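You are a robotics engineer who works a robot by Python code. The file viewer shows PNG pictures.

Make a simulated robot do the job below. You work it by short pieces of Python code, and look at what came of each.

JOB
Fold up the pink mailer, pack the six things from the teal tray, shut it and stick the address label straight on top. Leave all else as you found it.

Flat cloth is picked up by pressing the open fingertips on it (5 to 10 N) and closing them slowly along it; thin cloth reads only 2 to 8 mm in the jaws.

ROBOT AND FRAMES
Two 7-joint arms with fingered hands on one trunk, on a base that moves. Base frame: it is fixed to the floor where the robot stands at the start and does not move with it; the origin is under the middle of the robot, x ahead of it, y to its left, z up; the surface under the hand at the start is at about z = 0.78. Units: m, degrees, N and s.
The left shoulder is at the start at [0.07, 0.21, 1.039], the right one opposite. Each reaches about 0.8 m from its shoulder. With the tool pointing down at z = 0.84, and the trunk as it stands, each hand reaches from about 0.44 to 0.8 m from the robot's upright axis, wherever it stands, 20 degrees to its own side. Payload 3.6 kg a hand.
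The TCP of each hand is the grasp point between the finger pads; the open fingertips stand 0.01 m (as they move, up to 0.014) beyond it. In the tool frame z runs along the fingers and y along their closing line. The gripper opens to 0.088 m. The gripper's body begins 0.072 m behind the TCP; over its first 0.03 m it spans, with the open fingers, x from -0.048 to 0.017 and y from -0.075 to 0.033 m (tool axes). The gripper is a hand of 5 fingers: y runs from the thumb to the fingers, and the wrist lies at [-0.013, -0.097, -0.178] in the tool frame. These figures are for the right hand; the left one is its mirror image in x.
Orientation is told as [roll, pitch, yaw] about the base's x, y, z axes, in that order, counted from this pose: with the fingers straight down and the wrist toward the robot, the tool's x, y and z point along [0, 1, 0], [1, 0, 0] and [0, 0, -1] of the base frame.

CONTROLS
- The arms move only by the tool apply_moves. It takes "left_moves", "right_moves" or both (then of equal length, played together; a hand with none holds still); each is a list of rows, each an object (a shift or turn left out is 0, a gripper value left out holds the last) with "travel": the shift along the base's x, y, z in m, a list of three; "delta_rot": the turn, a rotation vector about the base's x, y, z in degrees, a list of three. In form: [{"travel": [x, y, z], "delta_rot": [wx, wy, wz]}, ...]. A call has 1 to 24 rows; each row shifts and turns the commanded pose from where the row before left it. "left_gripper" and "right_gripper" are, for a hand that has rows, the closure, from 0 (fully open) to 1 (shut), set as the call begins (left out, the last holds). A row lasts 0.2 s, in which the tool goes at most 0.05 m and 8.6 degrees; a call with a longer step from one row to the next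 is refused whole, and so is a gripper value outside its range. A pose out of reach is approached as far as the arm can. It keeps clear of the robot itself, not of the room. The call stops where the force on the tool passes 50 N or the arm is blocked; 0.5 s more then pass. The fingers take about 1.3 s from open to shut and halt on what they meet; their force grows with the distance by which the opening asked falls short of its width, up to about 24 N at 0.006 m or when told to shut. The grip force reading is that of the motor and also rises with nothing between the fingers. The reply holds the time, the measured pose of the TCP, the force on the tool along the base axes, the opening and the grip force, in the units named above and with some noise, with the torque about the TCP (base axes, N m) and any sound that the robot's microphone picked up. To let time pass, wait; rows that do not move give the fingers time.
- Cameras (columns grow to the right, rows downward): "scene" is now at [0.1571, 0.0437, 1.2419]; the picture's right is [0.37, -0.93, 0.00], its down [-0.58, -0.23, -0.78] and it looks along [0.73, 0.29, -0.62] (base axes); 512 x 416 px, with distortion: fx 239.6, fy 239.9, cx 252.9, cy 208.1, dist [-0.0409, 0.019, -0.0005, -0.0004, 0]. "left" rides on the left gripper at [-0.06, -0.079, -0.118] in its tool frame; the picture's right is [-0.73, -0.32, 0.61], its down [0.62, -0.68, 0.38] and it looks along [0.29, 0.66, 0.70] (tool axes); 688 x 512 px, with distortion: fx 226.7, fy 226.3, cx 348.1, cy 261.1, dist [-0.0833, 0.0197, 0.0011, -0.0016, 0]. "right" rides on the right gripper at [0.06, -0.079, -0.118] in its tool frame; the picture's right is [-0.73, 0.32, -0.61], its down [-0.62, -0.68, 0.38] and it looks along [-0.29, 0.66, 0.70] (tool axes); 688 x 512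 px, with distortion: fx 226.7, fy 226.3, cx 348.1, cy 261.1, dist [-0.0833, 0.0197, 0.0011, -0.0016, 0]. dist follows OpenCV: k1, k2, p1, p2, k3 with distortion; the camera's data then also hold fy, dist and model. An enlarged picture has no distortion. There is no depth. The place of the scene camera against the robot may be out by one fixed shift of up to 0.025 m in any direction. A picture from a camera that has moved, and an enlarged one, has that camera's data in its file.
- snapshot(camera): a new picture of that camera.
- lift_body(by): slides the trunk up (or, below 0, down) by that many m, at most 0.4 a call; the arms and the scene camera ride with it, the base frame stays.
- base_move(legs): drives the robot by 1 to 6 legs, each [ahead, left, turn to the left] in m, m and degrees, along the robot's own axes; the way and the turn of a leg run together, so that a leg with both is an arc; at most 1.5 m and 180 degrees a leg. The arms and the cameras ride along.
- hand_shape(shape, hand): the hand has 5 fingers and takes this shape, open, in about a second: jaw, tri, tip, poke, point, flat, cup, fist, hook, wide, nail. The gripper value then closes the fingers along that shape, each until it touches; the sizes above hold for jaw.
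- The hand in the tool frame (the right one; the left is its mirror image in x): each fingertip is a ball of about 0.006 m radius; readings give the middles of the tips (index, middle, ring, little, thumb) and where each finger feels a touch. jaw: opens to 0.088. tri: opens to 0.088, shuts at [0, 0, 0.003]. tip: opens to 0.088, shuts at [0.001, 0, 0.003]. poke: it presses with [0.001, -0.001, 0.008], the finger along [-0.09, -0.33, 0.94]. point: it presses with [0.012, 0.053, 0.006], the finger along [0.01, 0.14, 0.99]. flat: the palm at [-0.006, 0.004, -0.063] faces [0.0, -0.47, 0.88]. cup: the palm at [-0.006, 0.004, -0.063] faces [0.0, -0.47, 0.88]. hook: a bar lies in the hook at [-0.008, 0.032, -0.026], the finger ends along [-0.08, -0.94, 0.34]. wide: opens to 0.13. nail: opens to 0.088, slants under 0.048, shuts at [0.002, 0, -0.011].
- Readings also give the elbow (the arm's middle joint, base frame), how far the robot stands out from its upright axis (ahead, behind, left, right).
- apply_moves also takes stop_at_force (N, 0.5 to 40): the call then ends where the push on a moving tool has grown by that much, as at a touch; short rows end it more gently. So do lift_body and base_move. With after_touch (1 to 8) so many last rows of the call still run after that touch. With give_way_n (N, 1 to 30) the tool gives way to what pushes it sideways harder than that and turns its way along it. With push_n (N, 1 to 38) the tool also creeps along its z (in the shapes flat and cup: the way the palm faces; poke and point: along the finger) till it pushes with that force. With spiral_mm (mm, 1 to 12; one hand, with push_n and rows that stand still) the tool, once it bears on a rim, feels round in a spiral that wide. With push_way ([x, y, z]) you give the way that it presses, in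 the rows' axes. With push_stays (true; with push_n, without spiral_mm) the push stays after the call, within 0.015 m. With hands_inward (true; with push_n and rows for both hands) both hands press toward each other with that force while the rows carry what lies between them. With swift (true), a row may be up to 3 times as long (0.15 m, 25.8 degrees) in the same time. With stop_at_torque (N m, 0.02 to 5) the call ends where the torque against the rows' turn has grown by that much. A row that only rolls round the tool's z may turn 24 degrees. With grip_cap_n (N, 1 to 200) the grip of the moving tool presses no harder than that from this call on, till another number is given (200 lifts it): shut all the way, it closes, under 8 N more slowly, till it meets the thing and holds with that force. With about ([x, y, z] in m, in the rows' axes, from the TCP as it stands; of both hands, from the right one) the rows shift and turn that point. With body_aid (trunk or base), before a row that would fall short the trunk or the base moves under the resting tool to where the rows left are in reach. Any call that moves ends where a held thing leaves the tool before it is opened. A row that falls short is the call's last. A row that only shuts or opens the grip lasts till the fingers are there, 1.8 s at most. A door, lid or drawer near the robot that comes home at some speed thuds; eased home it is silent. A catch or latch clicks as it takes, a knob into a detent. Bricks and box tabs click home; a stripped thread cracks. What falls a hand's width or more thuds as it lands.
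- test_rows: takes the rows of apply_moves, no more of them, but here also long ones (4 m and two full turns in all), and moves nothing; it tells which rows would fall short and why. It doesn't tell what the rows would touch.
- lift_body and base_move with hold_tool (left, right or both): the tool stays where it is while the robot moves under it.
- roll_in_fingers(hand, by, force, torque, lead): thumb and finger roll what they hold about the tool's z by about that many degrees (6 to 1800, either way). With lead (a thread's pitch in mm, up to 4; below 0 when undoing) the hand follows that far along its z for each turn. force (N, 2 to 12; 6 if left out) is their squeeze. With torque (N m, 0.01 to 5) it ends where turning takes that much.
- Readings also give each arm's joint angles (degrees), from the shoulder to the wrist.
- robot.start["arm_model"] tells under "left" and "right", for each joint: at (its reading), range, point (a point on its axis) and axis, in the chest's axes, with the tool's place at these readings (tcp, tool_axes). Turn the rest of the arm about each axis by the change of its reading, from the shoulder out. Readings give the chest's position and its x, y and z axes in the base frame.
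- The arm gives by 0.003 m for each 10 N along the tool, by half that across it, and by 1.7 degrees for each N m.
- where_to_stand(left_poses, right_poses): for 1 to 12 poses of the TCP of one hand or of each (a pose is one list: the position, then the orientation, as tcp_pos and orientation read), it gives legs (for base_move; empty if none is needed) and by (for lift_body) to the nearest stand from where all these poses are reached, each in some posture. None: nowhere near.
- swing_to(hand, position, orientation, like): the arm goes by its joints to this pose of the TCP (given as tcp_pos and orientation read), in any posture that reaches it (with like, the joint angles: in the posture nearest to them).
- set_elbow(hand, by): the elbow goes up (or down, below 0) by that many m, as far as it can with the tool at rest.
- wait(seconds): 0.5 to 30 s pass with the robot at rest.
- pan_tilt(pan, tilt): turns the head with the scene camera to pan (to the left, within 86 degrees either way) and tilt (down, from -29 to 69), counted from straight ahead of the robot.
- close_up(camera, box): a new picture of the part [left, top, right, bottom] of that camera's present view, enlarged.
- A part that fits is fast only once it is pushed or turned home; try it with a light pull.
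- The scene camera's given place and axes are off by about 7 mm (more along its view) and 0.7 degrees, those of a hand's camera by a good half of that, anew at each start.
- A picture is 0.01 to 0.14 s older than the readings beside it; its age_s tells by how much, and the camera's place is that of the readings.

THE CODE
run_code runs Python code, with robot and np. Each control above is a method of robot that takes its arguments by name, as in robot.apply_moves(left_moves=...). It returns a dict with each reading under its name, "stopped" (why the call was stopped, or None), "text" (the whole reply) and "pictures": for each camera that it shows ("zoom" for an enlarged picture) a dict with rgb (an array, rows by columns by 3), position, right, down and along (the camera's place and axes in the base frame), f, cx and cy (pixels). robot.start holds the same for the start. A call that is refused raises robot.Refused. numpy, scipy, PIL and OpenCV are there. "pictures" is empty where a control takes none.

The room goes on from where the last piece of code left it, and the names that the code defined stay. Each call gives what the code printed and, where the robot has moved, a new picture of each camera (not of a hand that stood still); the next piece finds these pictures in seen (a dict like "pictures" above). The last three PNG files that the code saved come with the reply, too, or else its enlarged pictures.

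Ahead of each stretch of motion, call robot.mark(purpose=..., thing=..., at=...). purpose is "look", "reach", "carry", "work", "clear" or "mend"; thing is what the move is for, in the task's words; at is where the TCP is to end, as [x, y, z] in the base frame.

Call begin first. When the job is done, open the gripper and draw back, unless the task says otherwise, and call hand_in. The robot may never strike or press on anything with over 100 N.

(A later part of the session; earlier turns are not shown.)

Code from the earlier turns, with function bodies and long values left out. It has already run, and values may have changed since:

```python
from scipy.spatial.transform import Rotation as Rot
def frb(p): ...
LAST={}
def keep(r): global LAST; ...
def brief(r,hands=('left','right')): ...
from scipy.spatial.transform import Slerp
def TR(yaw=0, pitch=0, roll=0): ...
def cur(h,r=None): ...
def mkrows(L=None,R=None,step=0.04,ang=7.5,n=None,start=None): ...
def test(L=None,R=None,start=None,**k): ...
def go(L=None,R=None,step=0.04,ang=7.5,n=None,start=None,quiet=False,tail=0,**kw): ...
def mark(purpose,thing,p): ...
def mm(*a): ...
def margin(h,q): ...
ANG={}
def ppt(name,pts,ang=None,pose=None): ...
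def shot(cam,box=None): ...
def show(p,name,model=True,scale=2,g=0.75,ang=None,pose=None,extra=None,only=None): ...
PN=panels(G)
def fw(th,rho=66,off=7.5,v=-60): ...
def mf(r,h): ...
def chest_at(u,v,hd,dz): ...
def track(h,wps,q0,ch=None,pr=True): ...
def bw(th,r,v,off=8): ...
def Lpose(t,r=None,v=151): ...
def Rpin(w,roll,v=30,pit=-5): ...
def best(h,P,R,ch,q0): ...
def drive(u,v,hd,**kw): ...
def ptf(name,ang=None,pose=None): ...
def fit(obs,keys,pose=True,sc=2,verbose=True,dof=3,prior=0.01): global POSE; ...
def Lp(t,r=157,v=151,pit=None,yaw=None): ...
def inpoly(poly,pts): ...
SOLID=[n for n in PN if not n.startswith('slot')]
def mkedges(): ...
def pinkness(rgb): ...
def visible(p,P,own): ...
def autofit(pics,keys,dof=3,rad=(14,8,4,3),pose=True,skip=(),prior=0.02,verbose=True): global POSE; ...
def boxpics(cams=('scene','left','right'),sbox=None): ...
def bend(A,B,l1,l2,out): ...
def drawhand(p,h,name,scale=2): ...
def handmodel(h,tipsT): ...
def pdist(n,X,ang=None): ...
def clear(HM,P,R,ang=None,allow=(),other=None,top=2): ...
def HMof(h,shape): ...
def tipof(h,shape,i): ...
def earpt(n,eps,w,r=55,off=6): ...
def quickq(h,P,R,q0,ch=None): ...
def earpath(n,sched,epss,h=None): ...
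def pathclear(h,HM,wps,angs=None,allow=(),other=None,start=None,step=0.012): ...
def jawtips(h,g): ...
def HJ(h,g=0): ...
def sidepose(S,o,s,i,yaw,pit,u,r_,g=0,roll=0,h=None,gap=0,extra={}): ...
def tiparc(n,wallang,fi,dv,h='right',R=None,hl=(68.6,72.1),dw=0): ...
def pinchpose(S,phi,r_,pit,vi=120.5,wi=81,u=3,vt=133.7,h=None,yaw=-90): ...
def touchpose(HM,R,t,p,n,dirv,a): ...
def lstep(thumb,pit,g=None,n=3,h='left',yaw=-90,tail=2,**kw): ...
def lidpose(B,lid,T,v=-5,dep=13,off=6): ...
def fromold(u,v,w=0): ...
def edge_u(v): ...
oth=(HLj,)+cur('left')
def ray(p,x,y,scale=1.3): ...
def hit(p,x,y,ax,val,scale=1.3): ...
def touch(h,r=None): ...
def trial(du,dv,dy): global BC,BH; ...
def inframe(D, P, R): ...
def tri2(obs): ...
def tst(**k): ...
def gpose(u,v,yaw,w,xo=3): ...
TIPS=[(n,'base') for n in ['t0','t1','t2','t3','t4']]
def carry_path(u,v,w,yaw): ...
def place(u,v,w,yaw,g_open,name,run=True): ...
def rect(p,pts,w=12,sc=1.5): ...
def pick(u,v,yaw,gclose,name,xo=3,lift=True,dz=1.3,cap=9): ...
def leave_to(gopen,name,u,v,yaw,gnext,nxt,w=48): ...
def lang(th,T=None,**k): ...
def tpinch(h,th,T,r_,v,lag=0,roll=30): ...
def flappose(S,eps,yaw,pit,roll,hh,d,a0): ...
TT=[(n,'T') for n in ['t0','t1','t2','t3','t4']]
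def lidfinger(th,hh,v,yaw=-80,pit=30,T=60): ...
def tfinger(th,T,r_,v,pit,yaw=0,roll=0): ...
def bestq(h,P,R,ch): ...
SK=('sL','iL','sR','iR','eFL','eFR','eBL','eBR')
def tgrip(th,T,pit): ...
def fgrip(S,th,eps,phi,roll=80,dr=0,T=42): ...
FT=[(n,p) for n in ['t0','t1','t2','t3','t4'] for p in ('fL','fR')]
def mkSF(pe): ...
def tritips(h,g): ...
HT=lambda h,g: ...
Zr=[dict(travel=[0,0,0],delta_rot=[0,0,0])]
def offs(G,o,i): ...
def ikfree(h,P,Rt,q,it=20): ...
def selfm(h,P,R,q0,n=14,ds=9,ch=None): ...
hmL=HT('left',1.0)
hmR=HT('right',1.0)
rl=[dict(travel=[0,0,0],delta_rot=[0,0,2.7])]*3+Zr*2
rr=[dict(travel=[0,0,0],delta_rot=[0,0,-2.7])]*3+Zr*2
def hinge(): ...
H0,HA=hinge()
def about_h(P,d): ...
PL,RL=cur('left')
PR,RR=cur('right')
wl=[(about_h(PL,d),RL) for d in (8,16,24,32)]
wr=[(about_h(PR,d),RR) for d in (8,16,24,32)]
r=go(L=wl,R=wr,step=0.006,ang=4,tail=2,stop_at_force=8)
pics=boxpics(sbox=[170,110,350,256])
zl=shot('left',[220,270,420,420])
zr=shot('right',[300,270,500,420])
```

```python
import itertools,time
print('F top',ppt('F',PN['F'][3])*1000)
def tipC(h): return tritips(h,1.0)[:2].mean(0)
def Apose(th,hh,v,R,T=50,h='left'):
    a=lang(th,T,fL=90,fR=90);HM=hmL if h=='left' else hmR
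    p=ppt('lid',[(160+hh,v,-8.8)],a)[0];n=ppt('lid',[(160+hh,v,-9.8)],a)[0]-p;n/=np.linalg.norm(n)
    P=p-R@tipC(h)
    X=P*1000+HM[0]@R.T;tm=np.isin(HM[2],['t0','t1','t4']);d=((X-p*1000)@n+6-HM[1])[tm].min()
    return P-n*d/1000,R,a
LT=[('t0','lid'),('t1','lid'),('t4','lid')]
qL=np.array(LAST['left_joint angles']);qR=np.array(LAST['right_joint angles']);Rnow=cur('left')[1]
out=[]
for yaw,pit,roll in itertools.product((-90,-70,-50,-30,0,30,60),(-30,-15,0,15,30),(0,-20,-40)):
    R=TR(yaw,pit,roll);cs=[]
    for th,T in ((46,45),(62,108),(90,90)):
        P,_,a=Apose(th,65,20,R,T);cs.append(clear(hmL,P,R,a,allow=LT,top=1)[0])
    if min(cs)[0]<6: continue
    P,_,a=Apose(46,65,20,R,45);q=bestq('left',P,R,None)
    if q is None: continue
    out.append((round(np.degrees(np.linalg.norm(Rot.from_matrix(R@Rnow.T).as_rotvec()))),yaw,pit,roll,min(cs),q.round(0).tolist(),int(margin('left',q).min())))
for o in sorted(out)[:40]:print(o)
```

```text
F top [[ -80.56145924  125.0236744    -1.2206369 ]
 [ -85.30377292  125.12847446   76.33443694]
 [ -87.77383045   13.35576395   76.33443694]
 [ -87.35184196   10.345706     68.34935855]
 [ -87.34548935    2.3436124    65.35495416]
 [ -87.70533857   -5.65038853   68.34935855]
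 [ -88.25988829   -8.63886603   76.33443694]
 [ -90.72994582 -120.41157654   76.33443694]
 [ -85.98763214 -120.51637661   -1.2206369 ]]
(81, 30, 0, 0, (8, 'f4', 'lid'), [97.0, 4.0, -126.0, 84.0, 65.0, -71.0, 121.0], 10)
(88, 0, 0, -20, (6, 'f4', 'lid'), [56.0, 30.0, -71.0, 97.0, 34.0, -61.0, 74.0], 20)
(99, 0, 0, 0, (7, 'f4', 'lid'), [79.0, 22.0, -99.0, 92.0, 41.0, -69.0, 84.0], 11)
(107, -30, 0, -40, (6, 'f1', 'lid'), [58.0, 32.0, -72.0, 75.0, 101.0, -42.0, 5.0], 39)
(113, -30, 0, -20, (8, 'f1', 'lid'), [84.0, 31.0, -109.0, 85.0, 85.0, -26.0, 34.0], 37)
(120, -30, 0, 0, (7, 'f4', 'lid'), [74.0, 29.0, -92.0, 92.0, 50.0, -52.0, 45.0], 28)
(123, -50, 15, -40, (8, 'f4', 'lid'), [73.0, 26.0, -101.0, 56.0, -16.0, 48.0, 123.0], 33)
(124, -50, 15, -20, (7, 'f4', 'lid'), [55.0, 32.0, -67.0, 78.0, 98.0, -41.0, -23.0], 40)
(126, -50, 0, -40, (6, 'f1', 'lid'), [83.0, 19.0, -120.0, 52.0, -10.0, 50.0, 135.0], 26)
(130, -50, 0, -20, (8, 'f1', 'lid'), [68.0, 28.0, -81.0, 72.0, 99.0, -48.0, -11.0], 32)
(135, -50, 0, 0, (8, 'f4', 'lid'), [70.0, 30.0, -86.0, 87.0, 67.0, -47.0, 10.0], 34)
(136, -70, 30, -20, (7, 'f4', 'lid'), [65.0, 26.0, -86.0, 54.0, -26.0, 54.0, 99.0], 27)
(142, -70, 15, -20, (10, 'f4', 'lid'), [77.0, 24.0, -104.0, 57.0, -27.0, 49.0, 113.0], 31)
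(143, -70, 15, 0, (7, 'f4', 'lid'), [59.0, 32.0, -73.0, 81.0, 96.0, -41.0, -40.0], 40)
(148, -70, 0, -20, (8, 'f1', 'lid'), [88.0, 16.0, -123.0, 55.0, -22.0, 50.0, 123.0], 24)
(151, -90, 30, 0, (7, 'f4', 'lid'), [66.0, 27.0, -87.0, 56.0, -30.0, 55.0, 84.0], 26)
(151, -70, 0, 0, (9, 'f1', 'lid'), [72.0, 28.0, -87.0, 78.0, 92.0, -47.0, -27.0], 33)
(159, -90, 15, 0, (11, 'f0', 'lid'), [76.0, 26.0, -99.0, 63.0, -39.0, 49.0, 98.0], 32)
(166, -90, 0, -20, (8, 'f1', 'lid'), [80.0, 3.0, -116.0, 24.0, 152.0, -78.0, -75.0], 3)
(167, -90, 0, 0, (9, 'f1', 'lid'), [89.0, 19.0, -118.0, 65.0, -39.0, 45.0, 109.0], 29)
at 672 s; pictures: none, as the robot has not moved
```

```python
def Bpose(th,T,r_,v,R,h='right'):
    a=lang(th,T,fL=90,fR=90);HM=hmL if h=='left' else hmR
    p=ppt('T',[(319+r_,v,-8.8)],a)[0];n=ppt('T',[(319+r_,v,-9.8)],a)[0]-p;n/=np.linalg.norm(n)
    P=p-R@tipC(h)
    X=P*1000+HM[0]@R.T;tm=np.isin(HM[2],['t0','t1','t4']);d=((X-p*1000)@n+6-HM[1])[tm].min()
    return P-n*d/1000,R,a
RA=TR(-30,0,-20);Rnow=cur('right')[1]
out=[]
for yaw,pit,roll in itertools.product((-50,-25,0,25,50),(0,15,30,45,60),(0,20,40,55)):
    R=TR(yaw,pit,roll);cs=[]
    for th,T,r_ in ((58,45,58),(60,75,58),(62,108,52),(70,100,38)):
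        P,_,a=Bpose(th,T,r_,-5,R);PA=Apose(th,65,15,RA,T)[0];cs.append(clear(hmR,P,R,a,allow=TT,other=(hmL,PA,RA),top=1)[0])
    if min(cs)[0]<3: continue
    P,_,a=Bpose(62,108,52,-5,R);q=bestq('right',P,R,None)
    if q is None: continue
    out.append((round(np.degrees(np.linalg.norm(Rot.from_matrix(R@Rnow.T).as_rotvec()))),yaw,pit,roll,R[:,2].round(2).tolist(),min(cs),q.round(0).tolist(),int(margin('right',q).min())))
for o in sorted(out)[:40]:print(o)
for R in (TR(0,0,-20),TR(-15,0,-20),TR(-30,0,-20),TR(-30,-10,-20)):
    for th,T in ((46,45),(62,108),(90,90)):
        P,_,a=Apose(th,65,15,R,T);print(th,(P*1000).round(0),clear(hmL,P,R,a,allow=LT+[('f4','*'),('f1','*'),('f0','*')],top=2))
```

```text
(39, -50, 15, 40, [0.62, 0.26, -0.74], (3, 'f1', 'T'), [-10.0, -8.0, -41.0, 110.0, -63.0, -65.0, 99.0], 15)
(45, -50, 30, 40, [0.74, 0.12, -0.66], (4, 'f1', 'T'), [-10.0, -5.0, -45.0, 103.0, -81.0, -64.0, 107.0], 16)
(50, -50, 45, 55, [0.89, 0.22, -0.41], (3, 'f1', 'T'), [-18.0, -9.0, -32.0, 95.0, 57.0, 41.0, -39.0], 13)
(54, -50, 45, 40, [0.84, -0.0, -0.54], (6, 'f1', 'T'), [-10.0, -6.0, -45.0, 94.0, -100.0, -63.0, 115.0], 17)
(57, -50, 30, 20, [0.56, -0.14, -0.81], (7, 'f1', 'T'), [-9.0, -20.0, -40.0, 97.0, -86.0, -74.0, 89.0], 3)
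(63, -50, 45, 20, [0.69, -0.29, -0.66], (6, 't4', 'F'), [-8.0, -18.0, -42.0, 87.0, -101.0, -75.0, 99.0], 5)
(63, -50, 60, 55, [0.95, 0.15, -0.29], (6, 'f1', 'T'), [-13.0, -4.0, -36.0, 87.0, 47.0, 52.0, -35.0], 18)
(65, -50, 60, 40, [0.92, -0.1, -0.38], (5, 't4', 'F'), [-11.0, -10.0, -39.0, 84.0, 56.0, 61.0, -54.0], 13)
(71, -25, 60, 40, [0.87, 0.3, -0.38], (4, 'f1', 'T'), [-16.0, 1.0, -33.0, 97.0, 46.0, 33.0, -35.0], 24)
(72, -50, 60, 20, [0.79, -0.4, -0.47], (5, 't4', 'F'), [-6.0, -18.0, -40.0, 75.0, -118.0, -78.0, 109.0], 3)
(72, -25, 60, 55, [0.8, 0.53, -0.29], (3, 'f1', 'T'), [-5.0, 17.0, -45.0, 94.0, 53.0, 39.0, -20.0], 40)
(73, -25, 60, 20, [0.88, -0.03, -0.47], (4, 't4', 'F'), [-7.0, 3.0, -48.0, 94.0, -105.0, -59.0, 108.0], 22)
(78, -25, 45, 0, [0.64, -0.3, -0.71], (5, 'f1', 'T'), [-9.0, -12.0, -44.0, 95.0, -93.0, -68.0, 79.0], 10)
(80, -25, 60, 0, [0.78, -0.37, -0.5], (4, 't4', 'F'), [-8.0, -12.0, -44.0, 84.0, 67.0, 70.0, -84.0], 11)
46 [ 42.  15. 137.] [(19, 'thenar', 'lid'), (32, 'wrist', 'T')]
62 [ 26.  16. 123.] [(25, 'f2', 'lid'), (50, 'thenar', 'T')]
90 [12. 16. 90.] [(26, 'f2', 'lid'), (47, 't1', 'B')]
46 [ 43.  17. 137.] [(22, 'thenar', 'lid'), (36, 'wrist', 'T')]
62 [ 27.  17. 123.] [(29, 'f2', 'lid'), (53, 't1', 'B')]
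90 [13. 18. 90.] [(26, 'f2', 'lid'), (45, 't1', 'B')]
46 [ 43.  18. 136.] [(25, 'thenar', 'lid'), (46, 'wrist', 'T')]
62 [ 27.  19. 122.] [(32, 'f2', 'lid'), (52, 't1', 'B')]
90 [13. 19. 90.] [(26, 'f2', 'lid'), (43, 'f2', 'B')]
46 [ 42.  18. 136.] [(32, 'thenar', 'lid'), (55, 't1', 'B')]
62 [ 27.  18. 121.] [(32, 'f2', 'lid'), (49, 't1', 'B')]
90 [14. 19. 91.] [(25, 'f2', 'lid'), (38, 'f2', 'B')]
at 672 s; pictures: none, as the robot has not moved
```

```python
PL,RL=cur('left');PR,RR=cur('right')
wl=[(about_h(PL,6),RL),(about_h(PL,11),RL),(about_h(PL,12)+HA*0.002,RL)];wr=[(about_h(PR,6),RR),(about_h(PR,11),RR),(about_h(PR,12)-HA*0.002,RR)]
r=go(L=wl,R=wr,step=0.005,ang=4,tail=2,stop_at_force=8)
print(r['left_moment'],r['right_moment'],touch('left'),touch('right'))
ANG['lid']+=12;ANG.update(fL=91,fR=91)
pics=boxpics(sbox=[170,110,350,256])
autofit(pics,['lid','T'],3,rad=(14,8,4,3),prior=0.05,skip=SK)
for p,n in zip(pics,'abc'): show(p,n+'.png',scale=1.2)
PL,RL=cur('left');PR,RR=cur('right')
RA=TR(-15,0,-20);th=ANG['lid']-3.5
PA=Apose(th,65,12,RA,ANG['T'])[0];nA=np.array([np.cos(np.radians(th)),0,np.sin(np.radians(th))])
def rmix(R0,R1,f): return Slerp([0,1],Rot.from_matrix([R0,R1]))(f).as_matrix()
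wA=[(PL+mm(-42,-3,3),RL),(PL+mm(-58,35,18),rmix(RL,RA,0.12)),(mm(-70,170,200),rmix(RL,RA,0.45)),(mm(5,120,225),rmix(RL,RA,0.8)),(PA+nA*0.045+mm(0,25,0),RA),(PA+nA*0.012,RA)]
print(pathclear('left',HT('left',0.75),wA[:2],ANG,allow=FT+[('f4','fL')],other=(hmR,PR,RR)))
print(pathclear('left',HT('left',0.9),wA[2:],ANG,allow=LT,other=(hmR,PR,RR),start=wA[1]))
test(L=wA)
```

```text
t 674.3 stopped: None base [-0.1902, 0.4217, 18.3]
  left uvw [-33.  115.9 116.6] ori [-69.8, 0.2, 92.4] F [-1.7  2.8  3.4] open 0.0001 grip 11.5 q [-7.5, 7.0, -32.6, 111.5, -62.9, -62.2, 145.2]
  right uvw [ -34.8 -115.4  117.9] ori [70.8, -0.1, -56.4] F [ 1.  -4.6  0.5] open 0.001 grip 11.0 q [-5.3, 9.4, -36.8, 110.6, 116.2, 66.3, -31.1]
    left_mean force : [-1.63, 2.66, 2.76]
    left_touch : [[-0.0084, 0.0004, 0.0046], [0.0026, -0.0004, 0.0065], None, None, [-0.0012, -0.0048, 0.0014]]
    right_mean force : [1.27, -3.46, 1.17]
    right_touch : [[0.0072, 0.0015, 0.0033], [-0.0065, 0.0013, 0.0051], None, None, [-0.002, -0.0034, 0.0008]]
    left joints allow a turn about the tool's z of : [320.0, -50.0]
    right joints allow a turn about the tool's z of : [60.0, -310.0]
[0.02, -0.09, 0.1] [0.04, -0.1, -0.1] [[-26.0, 114.3, 122.9], [-28.1, 114.1, 111.9], None, None, [-32.7, 110.8, 117.2]] [[-29.1, -115.4, 123.6], [-31.9, -115.9, 110.0], None, None, [-35.6, -112.1, 115.7]]
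pose [-3.2  0.8 -1.3] {'lid': (48.8, 4), 'T': (47.7, 77)} med px 0.86 n 129
[((11, 'f0', 'fL'), (np.float64(-44.0), np.float64(115.0), np.float64(117.0))), ((12, 'f0', 'fL'), (np.float64(-55.0), np.float64(114.0), np.float64(118.0))), ((12, 'f0', 'fL'), (np.float64(-33.0), np.float64(116.0), np.float64(117.0)))]
[((17, 'f4', 'lid'), (np.float64(52.0), np.float64(14.0), np.float64(146.0))), ((23, 't4', 'T'), (np.float64(-21.0), np.float64(137.0), np.float64(216.0))), ((23, 't4', 'T'), (np.float64(-15.0), np.float64(133.0), np.float64(218.0)))]
every row is in reach
left fingertips at the last pose, as now bent (base frame): [[0.357, 0.61, 0.925], [0.356, 0.622, 0.922], [0.348, 0.657, 0.971], [0.345, 0.667, 0.971], [0.344, 0.615, 0.925]]
at 674 s; pictures: scene, right, left, a.png, b.png, c.png
```

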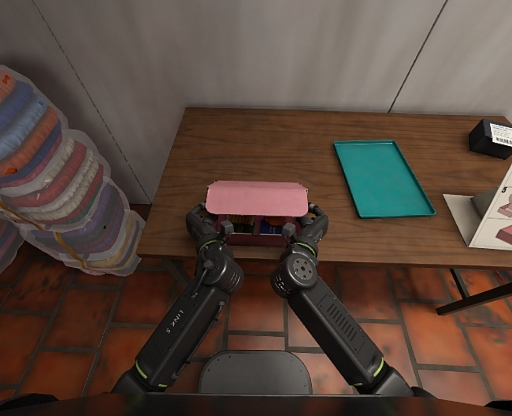

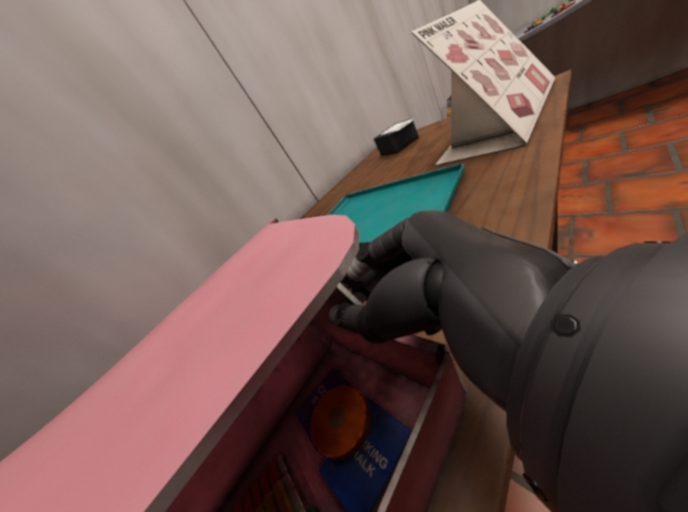

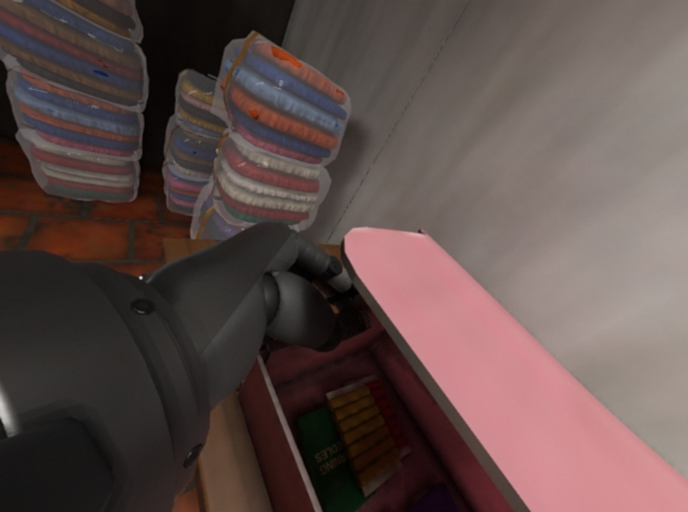

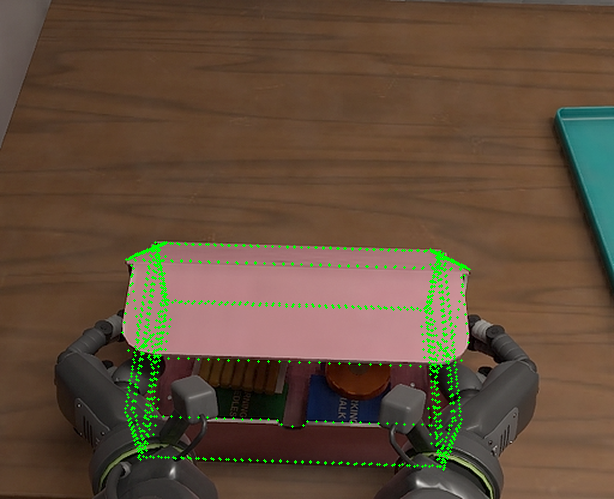

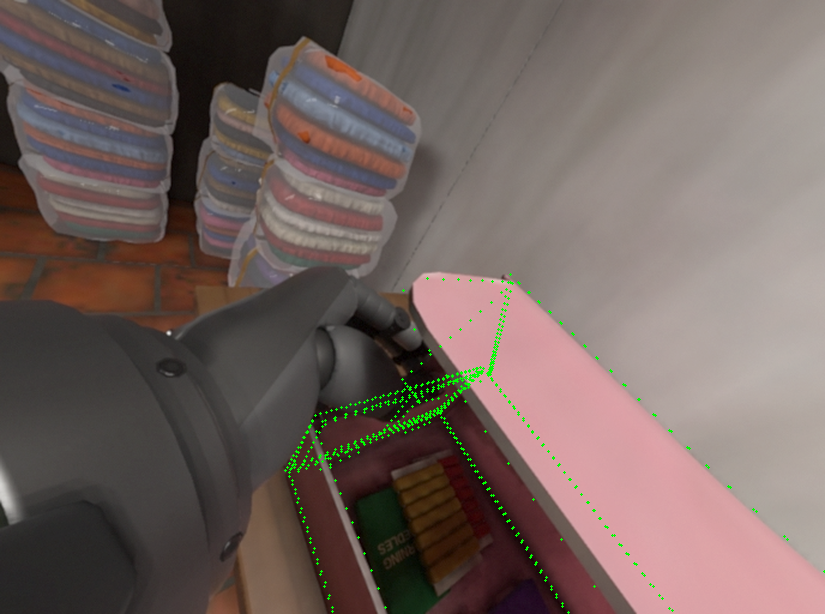

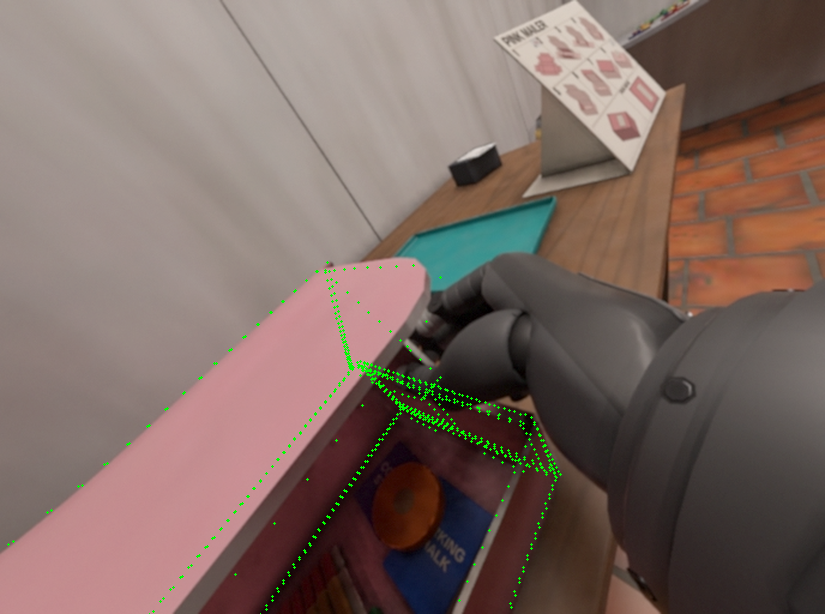

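```python
print(tst(L=wA+[Apose(t,65,12,RA)[:2] for t in (45,62,75,90)]))
mark('reach','lid of the mailer',PA)
w0=[(PL+mm(-1,0,0),RL,0.06)]+[(wA[0][0],wA[0][1],0.45),(wA[1][0],wA[1][1],0.7)]
r=go(L=w0,step=0.035,ang=7,left_gripper=0.75) if False else None
rows,n=mkrows(L=[(wA[0][0],wA[0][1],0.45),(wA[1][0],wA[1][1],0.7)],step=0.035,ang=7)
r=keep(robot.apply_moves(left_moves=Zr*2+rows['left_moves'],left_gripper=0.75));brief(r,['left','right'])
print(touch('left'),touch('right'))
```

```text
every row is in reach
t 678.4 stopped: None base [-0.1903, 0.4217, 18.3]
  left uvw [-90.9 151.2 130.7] ori [-64.3, -3.7, 82.3] F [ 0.4  0.1 -1. ] open 0.0225 grip 0.1 q [-17.7, 22.1, -30.8, 128.3, -52.5, -59.9, 135.6]
  right uvw [ -34.9 -113.1  117.9] ori [70.5, -0.1, -56.1] F [ 0.1 -0.7  2. ] open 0.0 grip 11.2 q [-5.4, 9.3, -36.7, 110.7, 116.4, 66.2, -31.5]
    right_touch : [[0.0069, 0.0009, 0.0046], [-0.006, 0.0021, 0.0057], None, None, [0.0002, -0.0027, 0.0006]]
    left joints allow a turn about the tool's z of : [310.0, -50.0]
[] [[-28.3, -112.2, 122.8], [-31.1, -114.3, 110.3], None, None, [-35.0, -110.4, 117.8]]
at 678 s; pictures: scene, left
```

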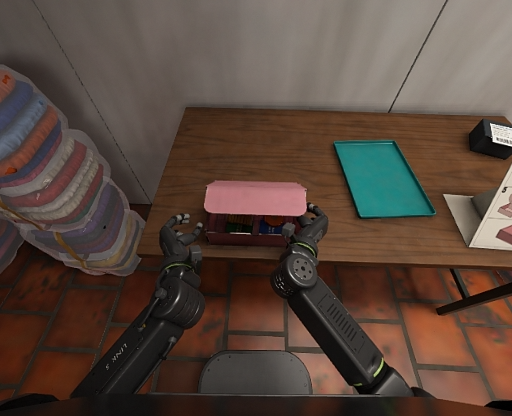

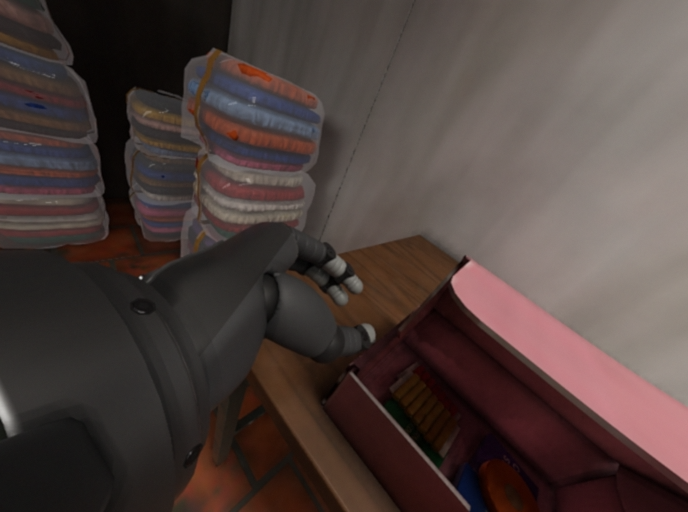

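```python
pics=boxpics(sbox=[170,110,350,256])
autofit(pics,['lid','T'],3,rad=(14,8,4,3),prior=0.05,skip=SK)
th=ANG['lid']-3.5;PA=Apose(th,65,12,RA,ANG['T'])[0]
wA2=wA[2:4]+[(PA+nA*0.045+mm(0,25,0),RA),(PA+nA*0.010,RA,0.5)]
print(pathclear('left',HT('left',0.95),wA2,ANG,allow=LT,other=(hmR,*cur('right'))))
r=go(L=wA2,step=0.035,ang=7.5,left_gripper=1.0,grip_cap_n=200)
print(touch('left'))
if not r['stopped'] and abs(np.array(r['left_wrist_force'])).max()<3 and np.linalg.norm(cur('left')[0]-wA2[-1][0])<0.004:
    r=go(L=[(PA-nA*0.004,RA)],step=0.003,stop_at_force=1.5)
    print(touch('left'),PA*1000);brief(r,['right'])
```

```text
pose [-5.   4.1 -1.6] {'lid': (48.3, 5), 'T': (46.7, 71)} med px 0.75 n 143
[((16, 'f4', 'lid'), (np.float64(49.0), np.float64(17.0), np.float64(145.0))), ((21, 'f4', 'lid'), (np.float64(53.0), np.float64(21.0), np.float64(148.0))), ((21, 't4', 'T'), (np.float64(-19.0), np.float64(136.0), np.float64(217.0)))]
t 682.0 stopped: None base [-0.1902, 0.4217, 18.3]
  left uvw [ 49.5  17.9 145.3] ori [-20.3, 0.1, 3.3] F [ 0.5 -0.1 -0.5] open 0.0003 grip 24.0 q [49.8, 27.1, -57.7, 92.4, 45.5, -60.1, 45.1]
    right_touch : [[0.0074, 0.0017, 0.0042], [-0.0053, 0.0009, 0.0052], None, None, [-0.0003, -0.0033, 0.0013]]
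    left joints allow a turn about the tool's z of : [90.0, -110.0]
[]
t 683.4 stopped: None base [-0.1903, 0.4217, 18.3]
  left uvw [ 39.7  16.5 137.8] ori [-20.3, 0.1, 3.3] F [-0.4 -0.3  0.5] open 0.0003 grip 24.0 q [48.1, 27.6, -58.0, 94.0, 43.9, -59.7, 46.3]
    right_touch : [[0.0076, 0.0007, 0.0043], [-0.005, 0.0013, 0.0066], None, None, [-0.0005, -0.0031, 0.0003]]
    left joints allow a turn about the tool's z of : [90.0, -110.0]
[] [ 42.23416032  17.13346848 137.75243994]
t 683.4 stopped: None base [-0.1903, 0.4217, 18.3]
  right uvw [ -34.3 -112.9  116.2] ori [70.4, -0.1, -56.1] F [-0.8 -1.   1.9] open 0.0 grip 11.3 q [-5.5, 9.3, -36.7, 110.9, 116.3, 66.1, -31.5]
    right_touch : [[0.0076, 0.0007, 0.0043], [-0.005, 0.0013, 0.0066], None, None, [-0.0005, -0.0031, 0.0003]]
    left joints allow a turn about the tool's z of : [90.0, -110.0]
at 684 s; pictures: scene, left, 982_zoom.png
```

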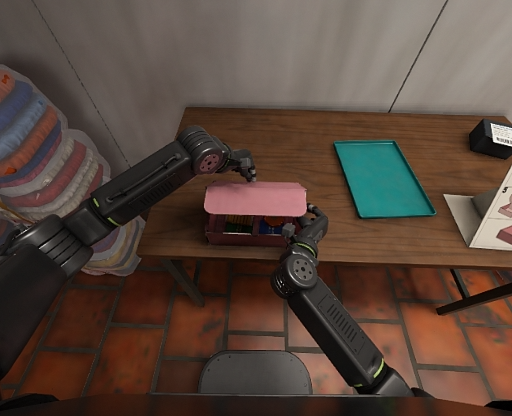

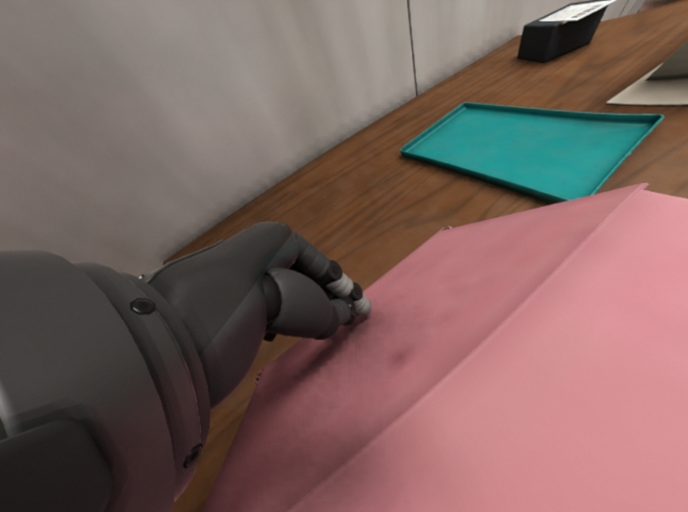

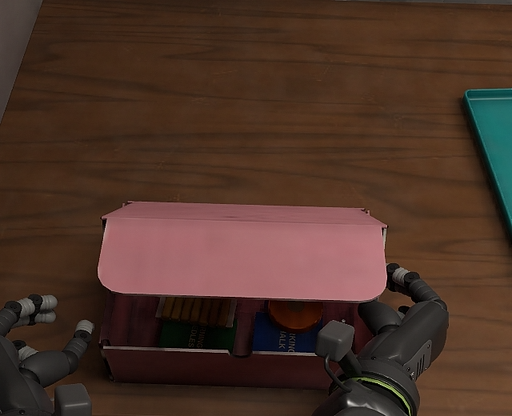

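```python
mark('work','lid of the mailer',PA)
P,R=cur('left')
r=go(L=[(P+mm(-5,0,-8),RA)],step=0.0016,stop_at_force=2.0)
print(touch('left'));brief(r,['right'])
```

```text
t 685.7 stopped: stopped in row 4 (left hand): the force on the tool changed by as much as was asked; the commanded pose now lies on the row's line, as far along as the tool got base [-0.1902, 0.4217, 18.3]
  left uvw [ 38.3  17.4 133.6] ori [-20.3, 0.1, 3.3] F [-0.3 -0.   1.1] open 0.0003 grip 5.6 q [47.7, 27.7, -58.1, 94.3, 43.5, -59.5, 46.5]
    right_touch : [[0.0068, 0.0006, 0.0034], [-0.0047, 0.0008, 0.0061], None, None, [-0.0001, -0.0026, 0.0005]]
    left joints allow a turn about the tool's z of : [90.0, -120.0]
    stopped in row 4 (left hand) : the force on the tool changed by as much as was asked; the commanded pose now lies on the row's line, as far along as the tool got
[]
t 685.7 stopped: stopped in row 4 (left hand): the force on the tool changed by as much as was asked; the commanded pose now lies on the row's line, as far along as the tool got base [-0.1902, 0.4217, 18.3]
  right uvw [ -34.4 -112.8  116.5] ori [70.4, -0.1, -56.1] F [ 0.3 -0.8  0.2] open 0.0 grip 10.5 q [-5.6, 9.3, -36.7, 111.0, 116.4, 66.2, -31.7]
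    right_touch : [[0.0068, 0.0006, 0.0034], [-0.0047, 0.0008, 0.0061], None, None, [-0.0001, -0.0026, 0.0005]]
    left joints allow a turn about the tool's z of : [90.0, -120.0]
    stopped in row 4 (left hand) : the force on the tool changed by as much as was asked; the commanded pose now lies on the row's line, as far along as the tool got
at 686 s; pictures: scene
```

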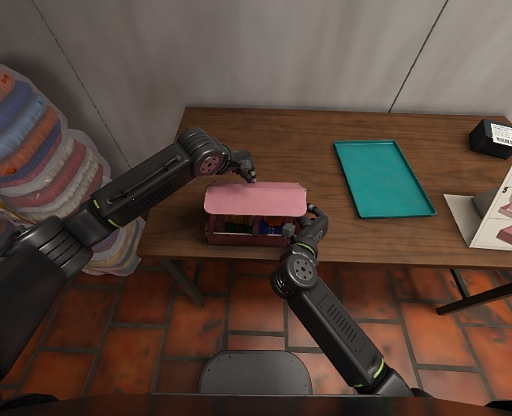

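```python
print(LAST['left_fingertips'],LAST['left_touch'])
pics=boxpics(sbox=[170,110,350,256])
autofit(pics,['lid','T'],3,rad=(10,8,4,3),prior=0.05,skip=SK)
for p,n in zip(pics,'abc'): show(p,n+'.png',scale=1.2)
th=ANG['lid']-3.5;PA0=cur('left')[0];print('model contact',Apose(th,65,12,RA,ANG['T'])[0]*1000,PA0*1000)
PR,RR=cur('right');RB_=TR(-45,45,40)
PB=Bpose(th+1,ANG['T'],52,8,RB_)[0]
wB=[(PR+mm(-44,3,3),RR,0.45),(PR+mm(-66,-32,14),rmix(RR,RB_,0.1),0.7),(mm(-122,-150,195),rmix(RR,RB_,0.5)),(mm(-115,-70,218),rmix(RR,RB_,0.9)),(PB+mm(-5,0,14),RB_,0.7)]
oth=(hmL,*cur('left'))
print(pathclear('right',HT('right',0.75),wB[:2],ANG,allow=FT+[('f4','fR')],other=oth))
print(pathclear('right',HT('right',0.9),wB[2:],ANG,allow=TT,other=oth,start=wB[1]))
SB=[(50,55,52),(54,75,52),(58,95,50),(61,107,48),(66,105,41),(71,100,33)]
for t,T_,r_ in SB:
    P,R,a=Bpose(t,T_,r_,8,RB_);Pa=Apose(t,65,12,RA,T_)[0]
    print(t,T_,(P*1000).round(0),(Pa*1000).round(0),clear(hmR,P,R,a,allow=TT,other=(hmL,Pa,RA),top=3),'tip',(ppt('T',[(319+76,0,-2.8)],a)[0]*1000).round(0))
test(R=wB+[Bpose(t,T_,r_,8,RB_)[:2] for t,T_,r_ in SB])
Q=track('right',[(PR,RR)]+wB+[Bpose(t,T_,r_,8,RB_)[:2] for t,T_,r_ in SB],LAST['right_joint angles'])
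```

```text
Traceback (most recent call last):
  File "code235", line 1, in <module>
    print(LAST['left_fingertips'],LAST['left_touch'])
                                  ~~~~^^^^^^^^^^^^^^
KeyError: 'left_touch'
at 686 s; pictures: none, as the robot has not moved
```

```python
print(LAST['left_fingertips'],LAST.get('left_touch'))
pics=boxpics(sbox=[170,110,350,256])
autofit(pics,['lid','T'],3,rad=(10,8,4,3),prior=0.05,skip=SK)
for p,n in zip(pics,'abc'): show(p,n+'.png',scale=1.2)
th=ANG['lid']-3.5;PA0=cur('left')[0];print('model contact',Apose(th,65,12,RA,ANG['T'])[0]*1000,PA0*1000)
PR,RR=cur('right');RB_=TR(-45,45,40)
PB=Bpose(th+1,ANG['T'],52,8,RB_)[0]
wB=[(PR+mm(-44,3,3),RR,0.45),(PR+mm(-66,-32,14),rmix(RR,RB_,0.1),0.7),(mm(-122,-150,195),rmix(RR,RB_,0.5)),(mm(-115,-70,218),rmix(RR,RB_,0.9)),(PB+mm(-5,0,14),RB_,0.7)]
oth=(hmL,*cur('left'))
print(pathclear('right',HT('right',0.75),wB[:2],ANG,allow=FT+[('f4','fR')],other=oth))
print(pathclear('right',HT('right',0.9),wB[2:],ANG,allow=TT,other=oth,start=wB[1]))
SB=[(50,55,52),(54,75,52),(58,95,50),(61,107,48),(66,105,41),(71,100,33)]
for t,T_,r_ in SB:
    P,R,a=Bpose(t,T_,r_,8,RB_);Pa=Apose(t,65,12,RA,T_)[0]
    print(t,T_,(P*1000).round(0),(Pa*1000).round(0),clear(hmR,P,R,a,allow=TT,other=(hmL,Pa,RA),top=3),'tip',(ppt('T',[(319+76,0,-2.8)],a)[0]*1000).round(0))
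test(R=wB+[Bpose(t,T_,r_,8,RB_)[:2] for t,T_,r_ in SB])
Q=track('right',[(PR,RR)]+wB+[Bpose(t,T_,r_,8,RB_)[:2] for t,T_,r_ in SB],LAST['right_joint angles'])
```

```text
[[-0.0068, -0.0009, 0.002], [0.0078, -0.0002, 0.0013], [0.0202, -0.0038, -0.0523], [0.0309, -0.0054, -0.0583], [0.0003, 0.0009, 0.0008]] None
pose [-3.5  4.5 -1.4] {'lid': (48.5, 6), 'T': (47.7, 60)} med px 0.8 n 121
model contact [ 43.47905235  17.73896577 137.66198346] [ 38.34178671  17.40314067 133.5607356 ]
[((13, 'f2', 'fR'), (np.float64(-34.0), np.float64(-113.0), np.float64(116.0))), ((15, 'f0', 'fR'), (np.float64(-55.0), np.float64(-111.0), np.float64(118.0))), ((15, 'f0', 'fR'), (np.float64(-50.0), np.float64(-112.0), np.float64(118.0)))]
[((17, 'f4', 'T'), (np.float64(-95.0), np.float64(17.0), np.float64(212.0))), ((18, 'f4', 'T'), (np.float64(-96.0), np.float64(9.0), np.float64(213.0))), ((19, 'f4', 'T'), (np.float64(-98.0), np.float64(1.0), np.float64(213.0)))]
50 55 [-98.  17. 178.] [ 38.  18. 134.] [(9, 'f4', 'T'), (46, 't0', 'lid'), (63, 'f1', 'other cam')] tip [-113.    7.  161.]
54 75 [-98.  17. 144.] [ 34.  18. 130.] [(13, 'f1', 'T'), (43, 'f1', 'lid'), (54, 't4', 'F')] tip [-106.    7.  124.]
58 95 [-87.  17. 118.] [ 30.  18. 127.] [(7, 'f1', 'T'), (27, 't4', 'F'), (34, 'f1', 'lid')] tip [-88.   6.  94.]
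61 107 [-79.  17. 106.] [ 27.  18. 124.] [(4, 'f1', 'T'), (17, 't4', 'F'), (26, 'f1', 'lid')] tip [-74.   6.  80.]
66 105 [-82.  17. 100.] [ 23.  18. 118.] [(4, 'f1', 'T'), (10, 't4', 'F'), (20, 'f1', 'lid')] tip [-76.   6.  67.]
71 100 [-86.  17.  95.] [ 20.  18. 112.] [(4, 'f1', 'T'), (4, 't4', 'F'), (15, 'f1', 'lid')] tip [-81.   6.  54.]
every row is in reach
right fingertips at the last pose, as now bent (base frame): [[0.225, 0.583, 0.882], [0.226, 0.571, 0.875], [0.177, 0.542, 0.894], [0.174, 0.532, 0.891], [0.218, 0.58, 0.871]]
right err mm 0.3 min margins [40. 17. 97.  8. 49. 18. 82.] start [ -7.   6. -34. 110. 115.  63. -34.] end [-10.  -4. -46.  95.  81.  60. -64.]
at 691 s; pictures: scene, a.png, b.png, c.png
```

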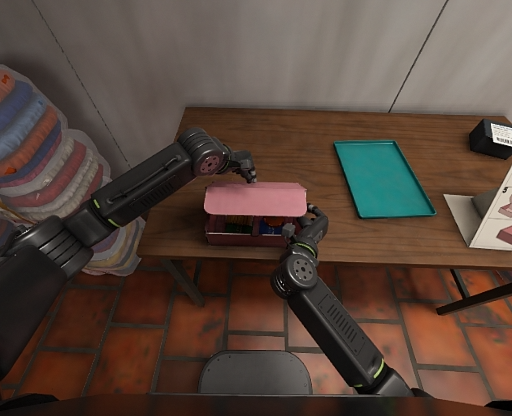

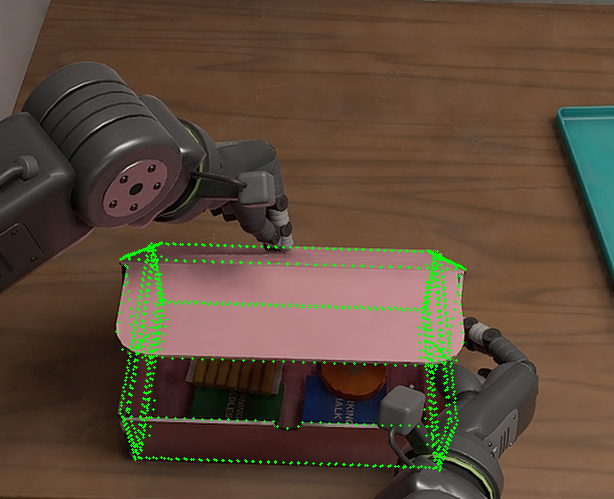

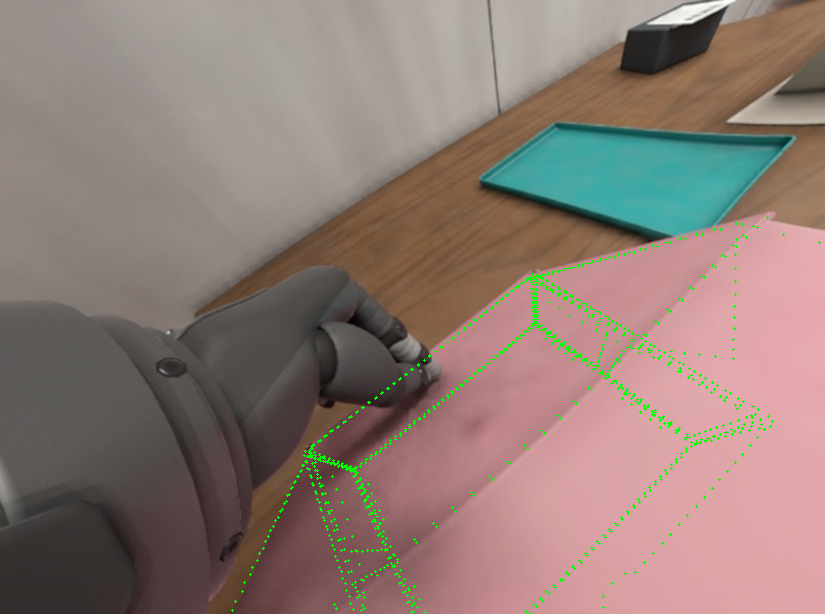

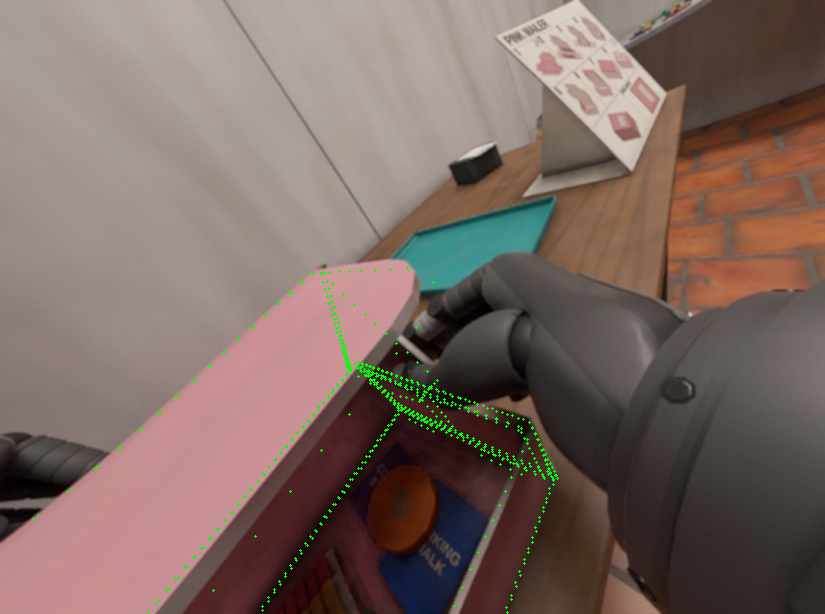

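```python
TL0=np.array(LAST['left_fingertips']);hmL=handmodel('left',TL0);hmR=handmodel('right',TL0*[-1,1,1])
def tipC(h): return (TL0*([1,1,1] if h=='left' else [-1,1,1]))[:2].mean(0)
print('model contact',Apose(th,65,12,RA,ANG['T'])[0]*1000,PA0*1000)
for t,T_,r_ in SB:
    P,R,a=Bpose(t,T_,r_,8,RB_);Pa=Apose(t,65,12,RA,T_)[0]
    print(t,T_,(P*1000).round(0),(Pa*1000).round(0),clear(hmR,P,R,a,allow=TT,other=(hmL,Pa,RA),top=3))
mark('reach','tuck flap of the lid',wB[-1][0])
rows,n=mkrows(R=wB[:2],step=0.035,ang=7)
lm=[dict(travel=(frb(PA0+mm(-0.7,0,-1.2))-frb(PA0)).tolist(),delta_rot=[0,0,0])]*2
r=keep(robot.apply_moves(left_moves=lm+Zr*(n+1),right_moves=Zr*3+rows['right_moves'],right_gripper=0.75,left_gripper=1.0,grip_cap_n=200));brief(r,['left','right'])
print(touch('left'),touch('right'))
```

```text
model contact [ 42.88196784  15.31530135 130.3609685 ] [ 38.34178671  17.40314067 133.5607356 ]
50 55 [-93.  15. 177.] [ 39.  15. 127.] [(10, 'f4', 'T'), (44, 't0', 'lid'), (59, 'f1', 'other cam')]
54 75 [-93.  15. 146.] [ 36.  15. 124.] [(11, 'f1', 'T'), (41, 'f1', 'lid'), (59, 't1', 'F')]
58 95 [-83.  14. 122.] [ 33.  16. 120.] [(6, 'f1', 'T'), (32, 'f1', 'lid'), (35, 't1', 'F')]
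61 107 [-76.  14. 111.] [ 31.  16. 118.] [(4, 'f1', 'T'), (24, 'f1', 'lid'), (27, 't1', 'F')]
66 105 [-78.  14. 104.] [ 28.  16. 113.] [(4, 'f1', 'T'), (18, 'f1', 'lid'), (20, 't1', 'F')]
71 100 [-82.  14.  99.] [ 25.  16. 109.] [(4, 'f1', 'T'), (14, 'f1', 'lid'), (15, 't1', 'F')]
t 694.7 stopped: None base [-0.1903, 0.4217, 18.3]
  left uvw [ 37.   15.5 134.4] ori [-19.7, 0.1, 3.2] F [ 1.8 -0.3  4.2] open 0.0003 grip 4.8 q [47.7, 27.6, -58.2, 94.5, 43.1, -59.9, 46.6]
  right uvw [-101.9 -145.8  130.2] ori [68.9, -5.2, -54.6] F [ 0.6  0.1 -0.9] open 0.0223 grip 0.0 q [-18.9, 15.7, -34.9, 124.0, 111.2, 64.7, -34.7]
    left joints allow a turn about the tool's z of : [100.0, -120.0]
    right joints allow a turn about the tool's z of : [60.0, -270.0]
[] []
at 695 s; pictures: scene, right
```

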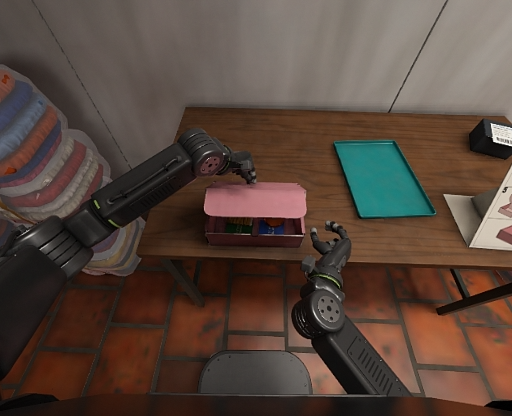

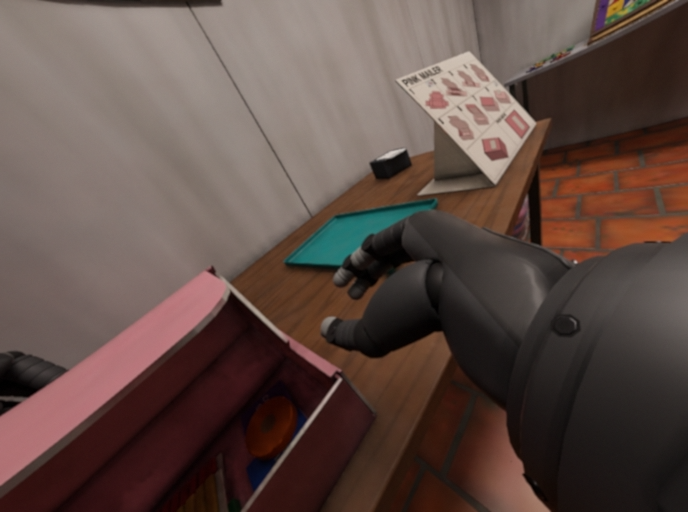

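```python
pics=boxpics(sbox=[170,110,350,256])
autofit(pics,['lid','T'],3,rad=(10,8,4,3),prior=0.05,skip=SK)
th=ANG['lid']-3.5;PB=Bpose(th,ANG['T'],52,8,RB_)[0]
wB2=wB[2:4]+[(PB+mm(-3,0,10),RB_,0.6)]
print(pathclear('right',HT('right',0.9),wB2,ANG,allow=TT,other=(hmL,*cur('left'))))
r=go(R=wB2,step=0.035,ang=7.5,right_gripper=1.0,grip_cap_n=200);brief(r,['left'])
print(r['right_fingertips'])
pics=boxpics(sbox=[170,110,350,256])
autofit(pics,['lid','T'],3,rad=(10,8,4,3),prior=0.05,skip=SK)
for p,n in zip(pics,'abc'): show(p,n+'.png',scale=1.2)
```

```text
pose [-4.3  5.1 -1.1] {'lid': (50.5, 6), 'T': (43.9, 62)} med px 0.64 n 159
[((10, 'f4', 'T'), (np.float64(-90.0), np.float64(15.0), np.float64(207.0))), ((11, 'f4', 'T'), (np.float64(-92.0), np.float64(8.0), np.float64(208.0))), ((13, 'f4', 'T'), (np.float64(-94.0), np.float64(1.0), np.float64(209.0)))]
t 702.2 stopped: None base [-0.1902, 0.4217, 18.3]
  right uvw [-90.5  13.7 206.9] ori [40.0, -44.9, -26.9] F [ 0.1 -0.1 -0.6] open 0.0 grip 24.4 q [-5.8, -1.9, -53.5, 115.8, 94.7, 67.5, -88.9]
    right joints allow a turn about the tool's z of : [10.0, -90.0]
t 702.2 stopped: None base [-0.1902, 0.4217, 18.3]
  left uvw [ 38.3  16.9 132.2] ori [-19.7, 0.2, 3.2] F [ 1.7 -0.8  2. ] open 0.0003 grip 5.0 q [47.6, 27.6, -58.3, 94.5, 43.0, -59.7, 46.6]
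    right joints allow a turn about the tool's z of : [10.0, -90.0]
[[0.0069, -0.0012, 0.002], [-0.0083, -0.0001, 0.0018], [-0.021, -0.0047, -0.054], [-0.0312, -0.0052, -0.0591], [-0.0001, 0.0011, -0.0002]]
pose [-4.8  5.9 -0.9] {'lid': (50.0, 5), 'T': (46.6, 73)} med px 0.9 n 191
at 704 s; pictures: scene, right, a.png, b.png, c.png
```

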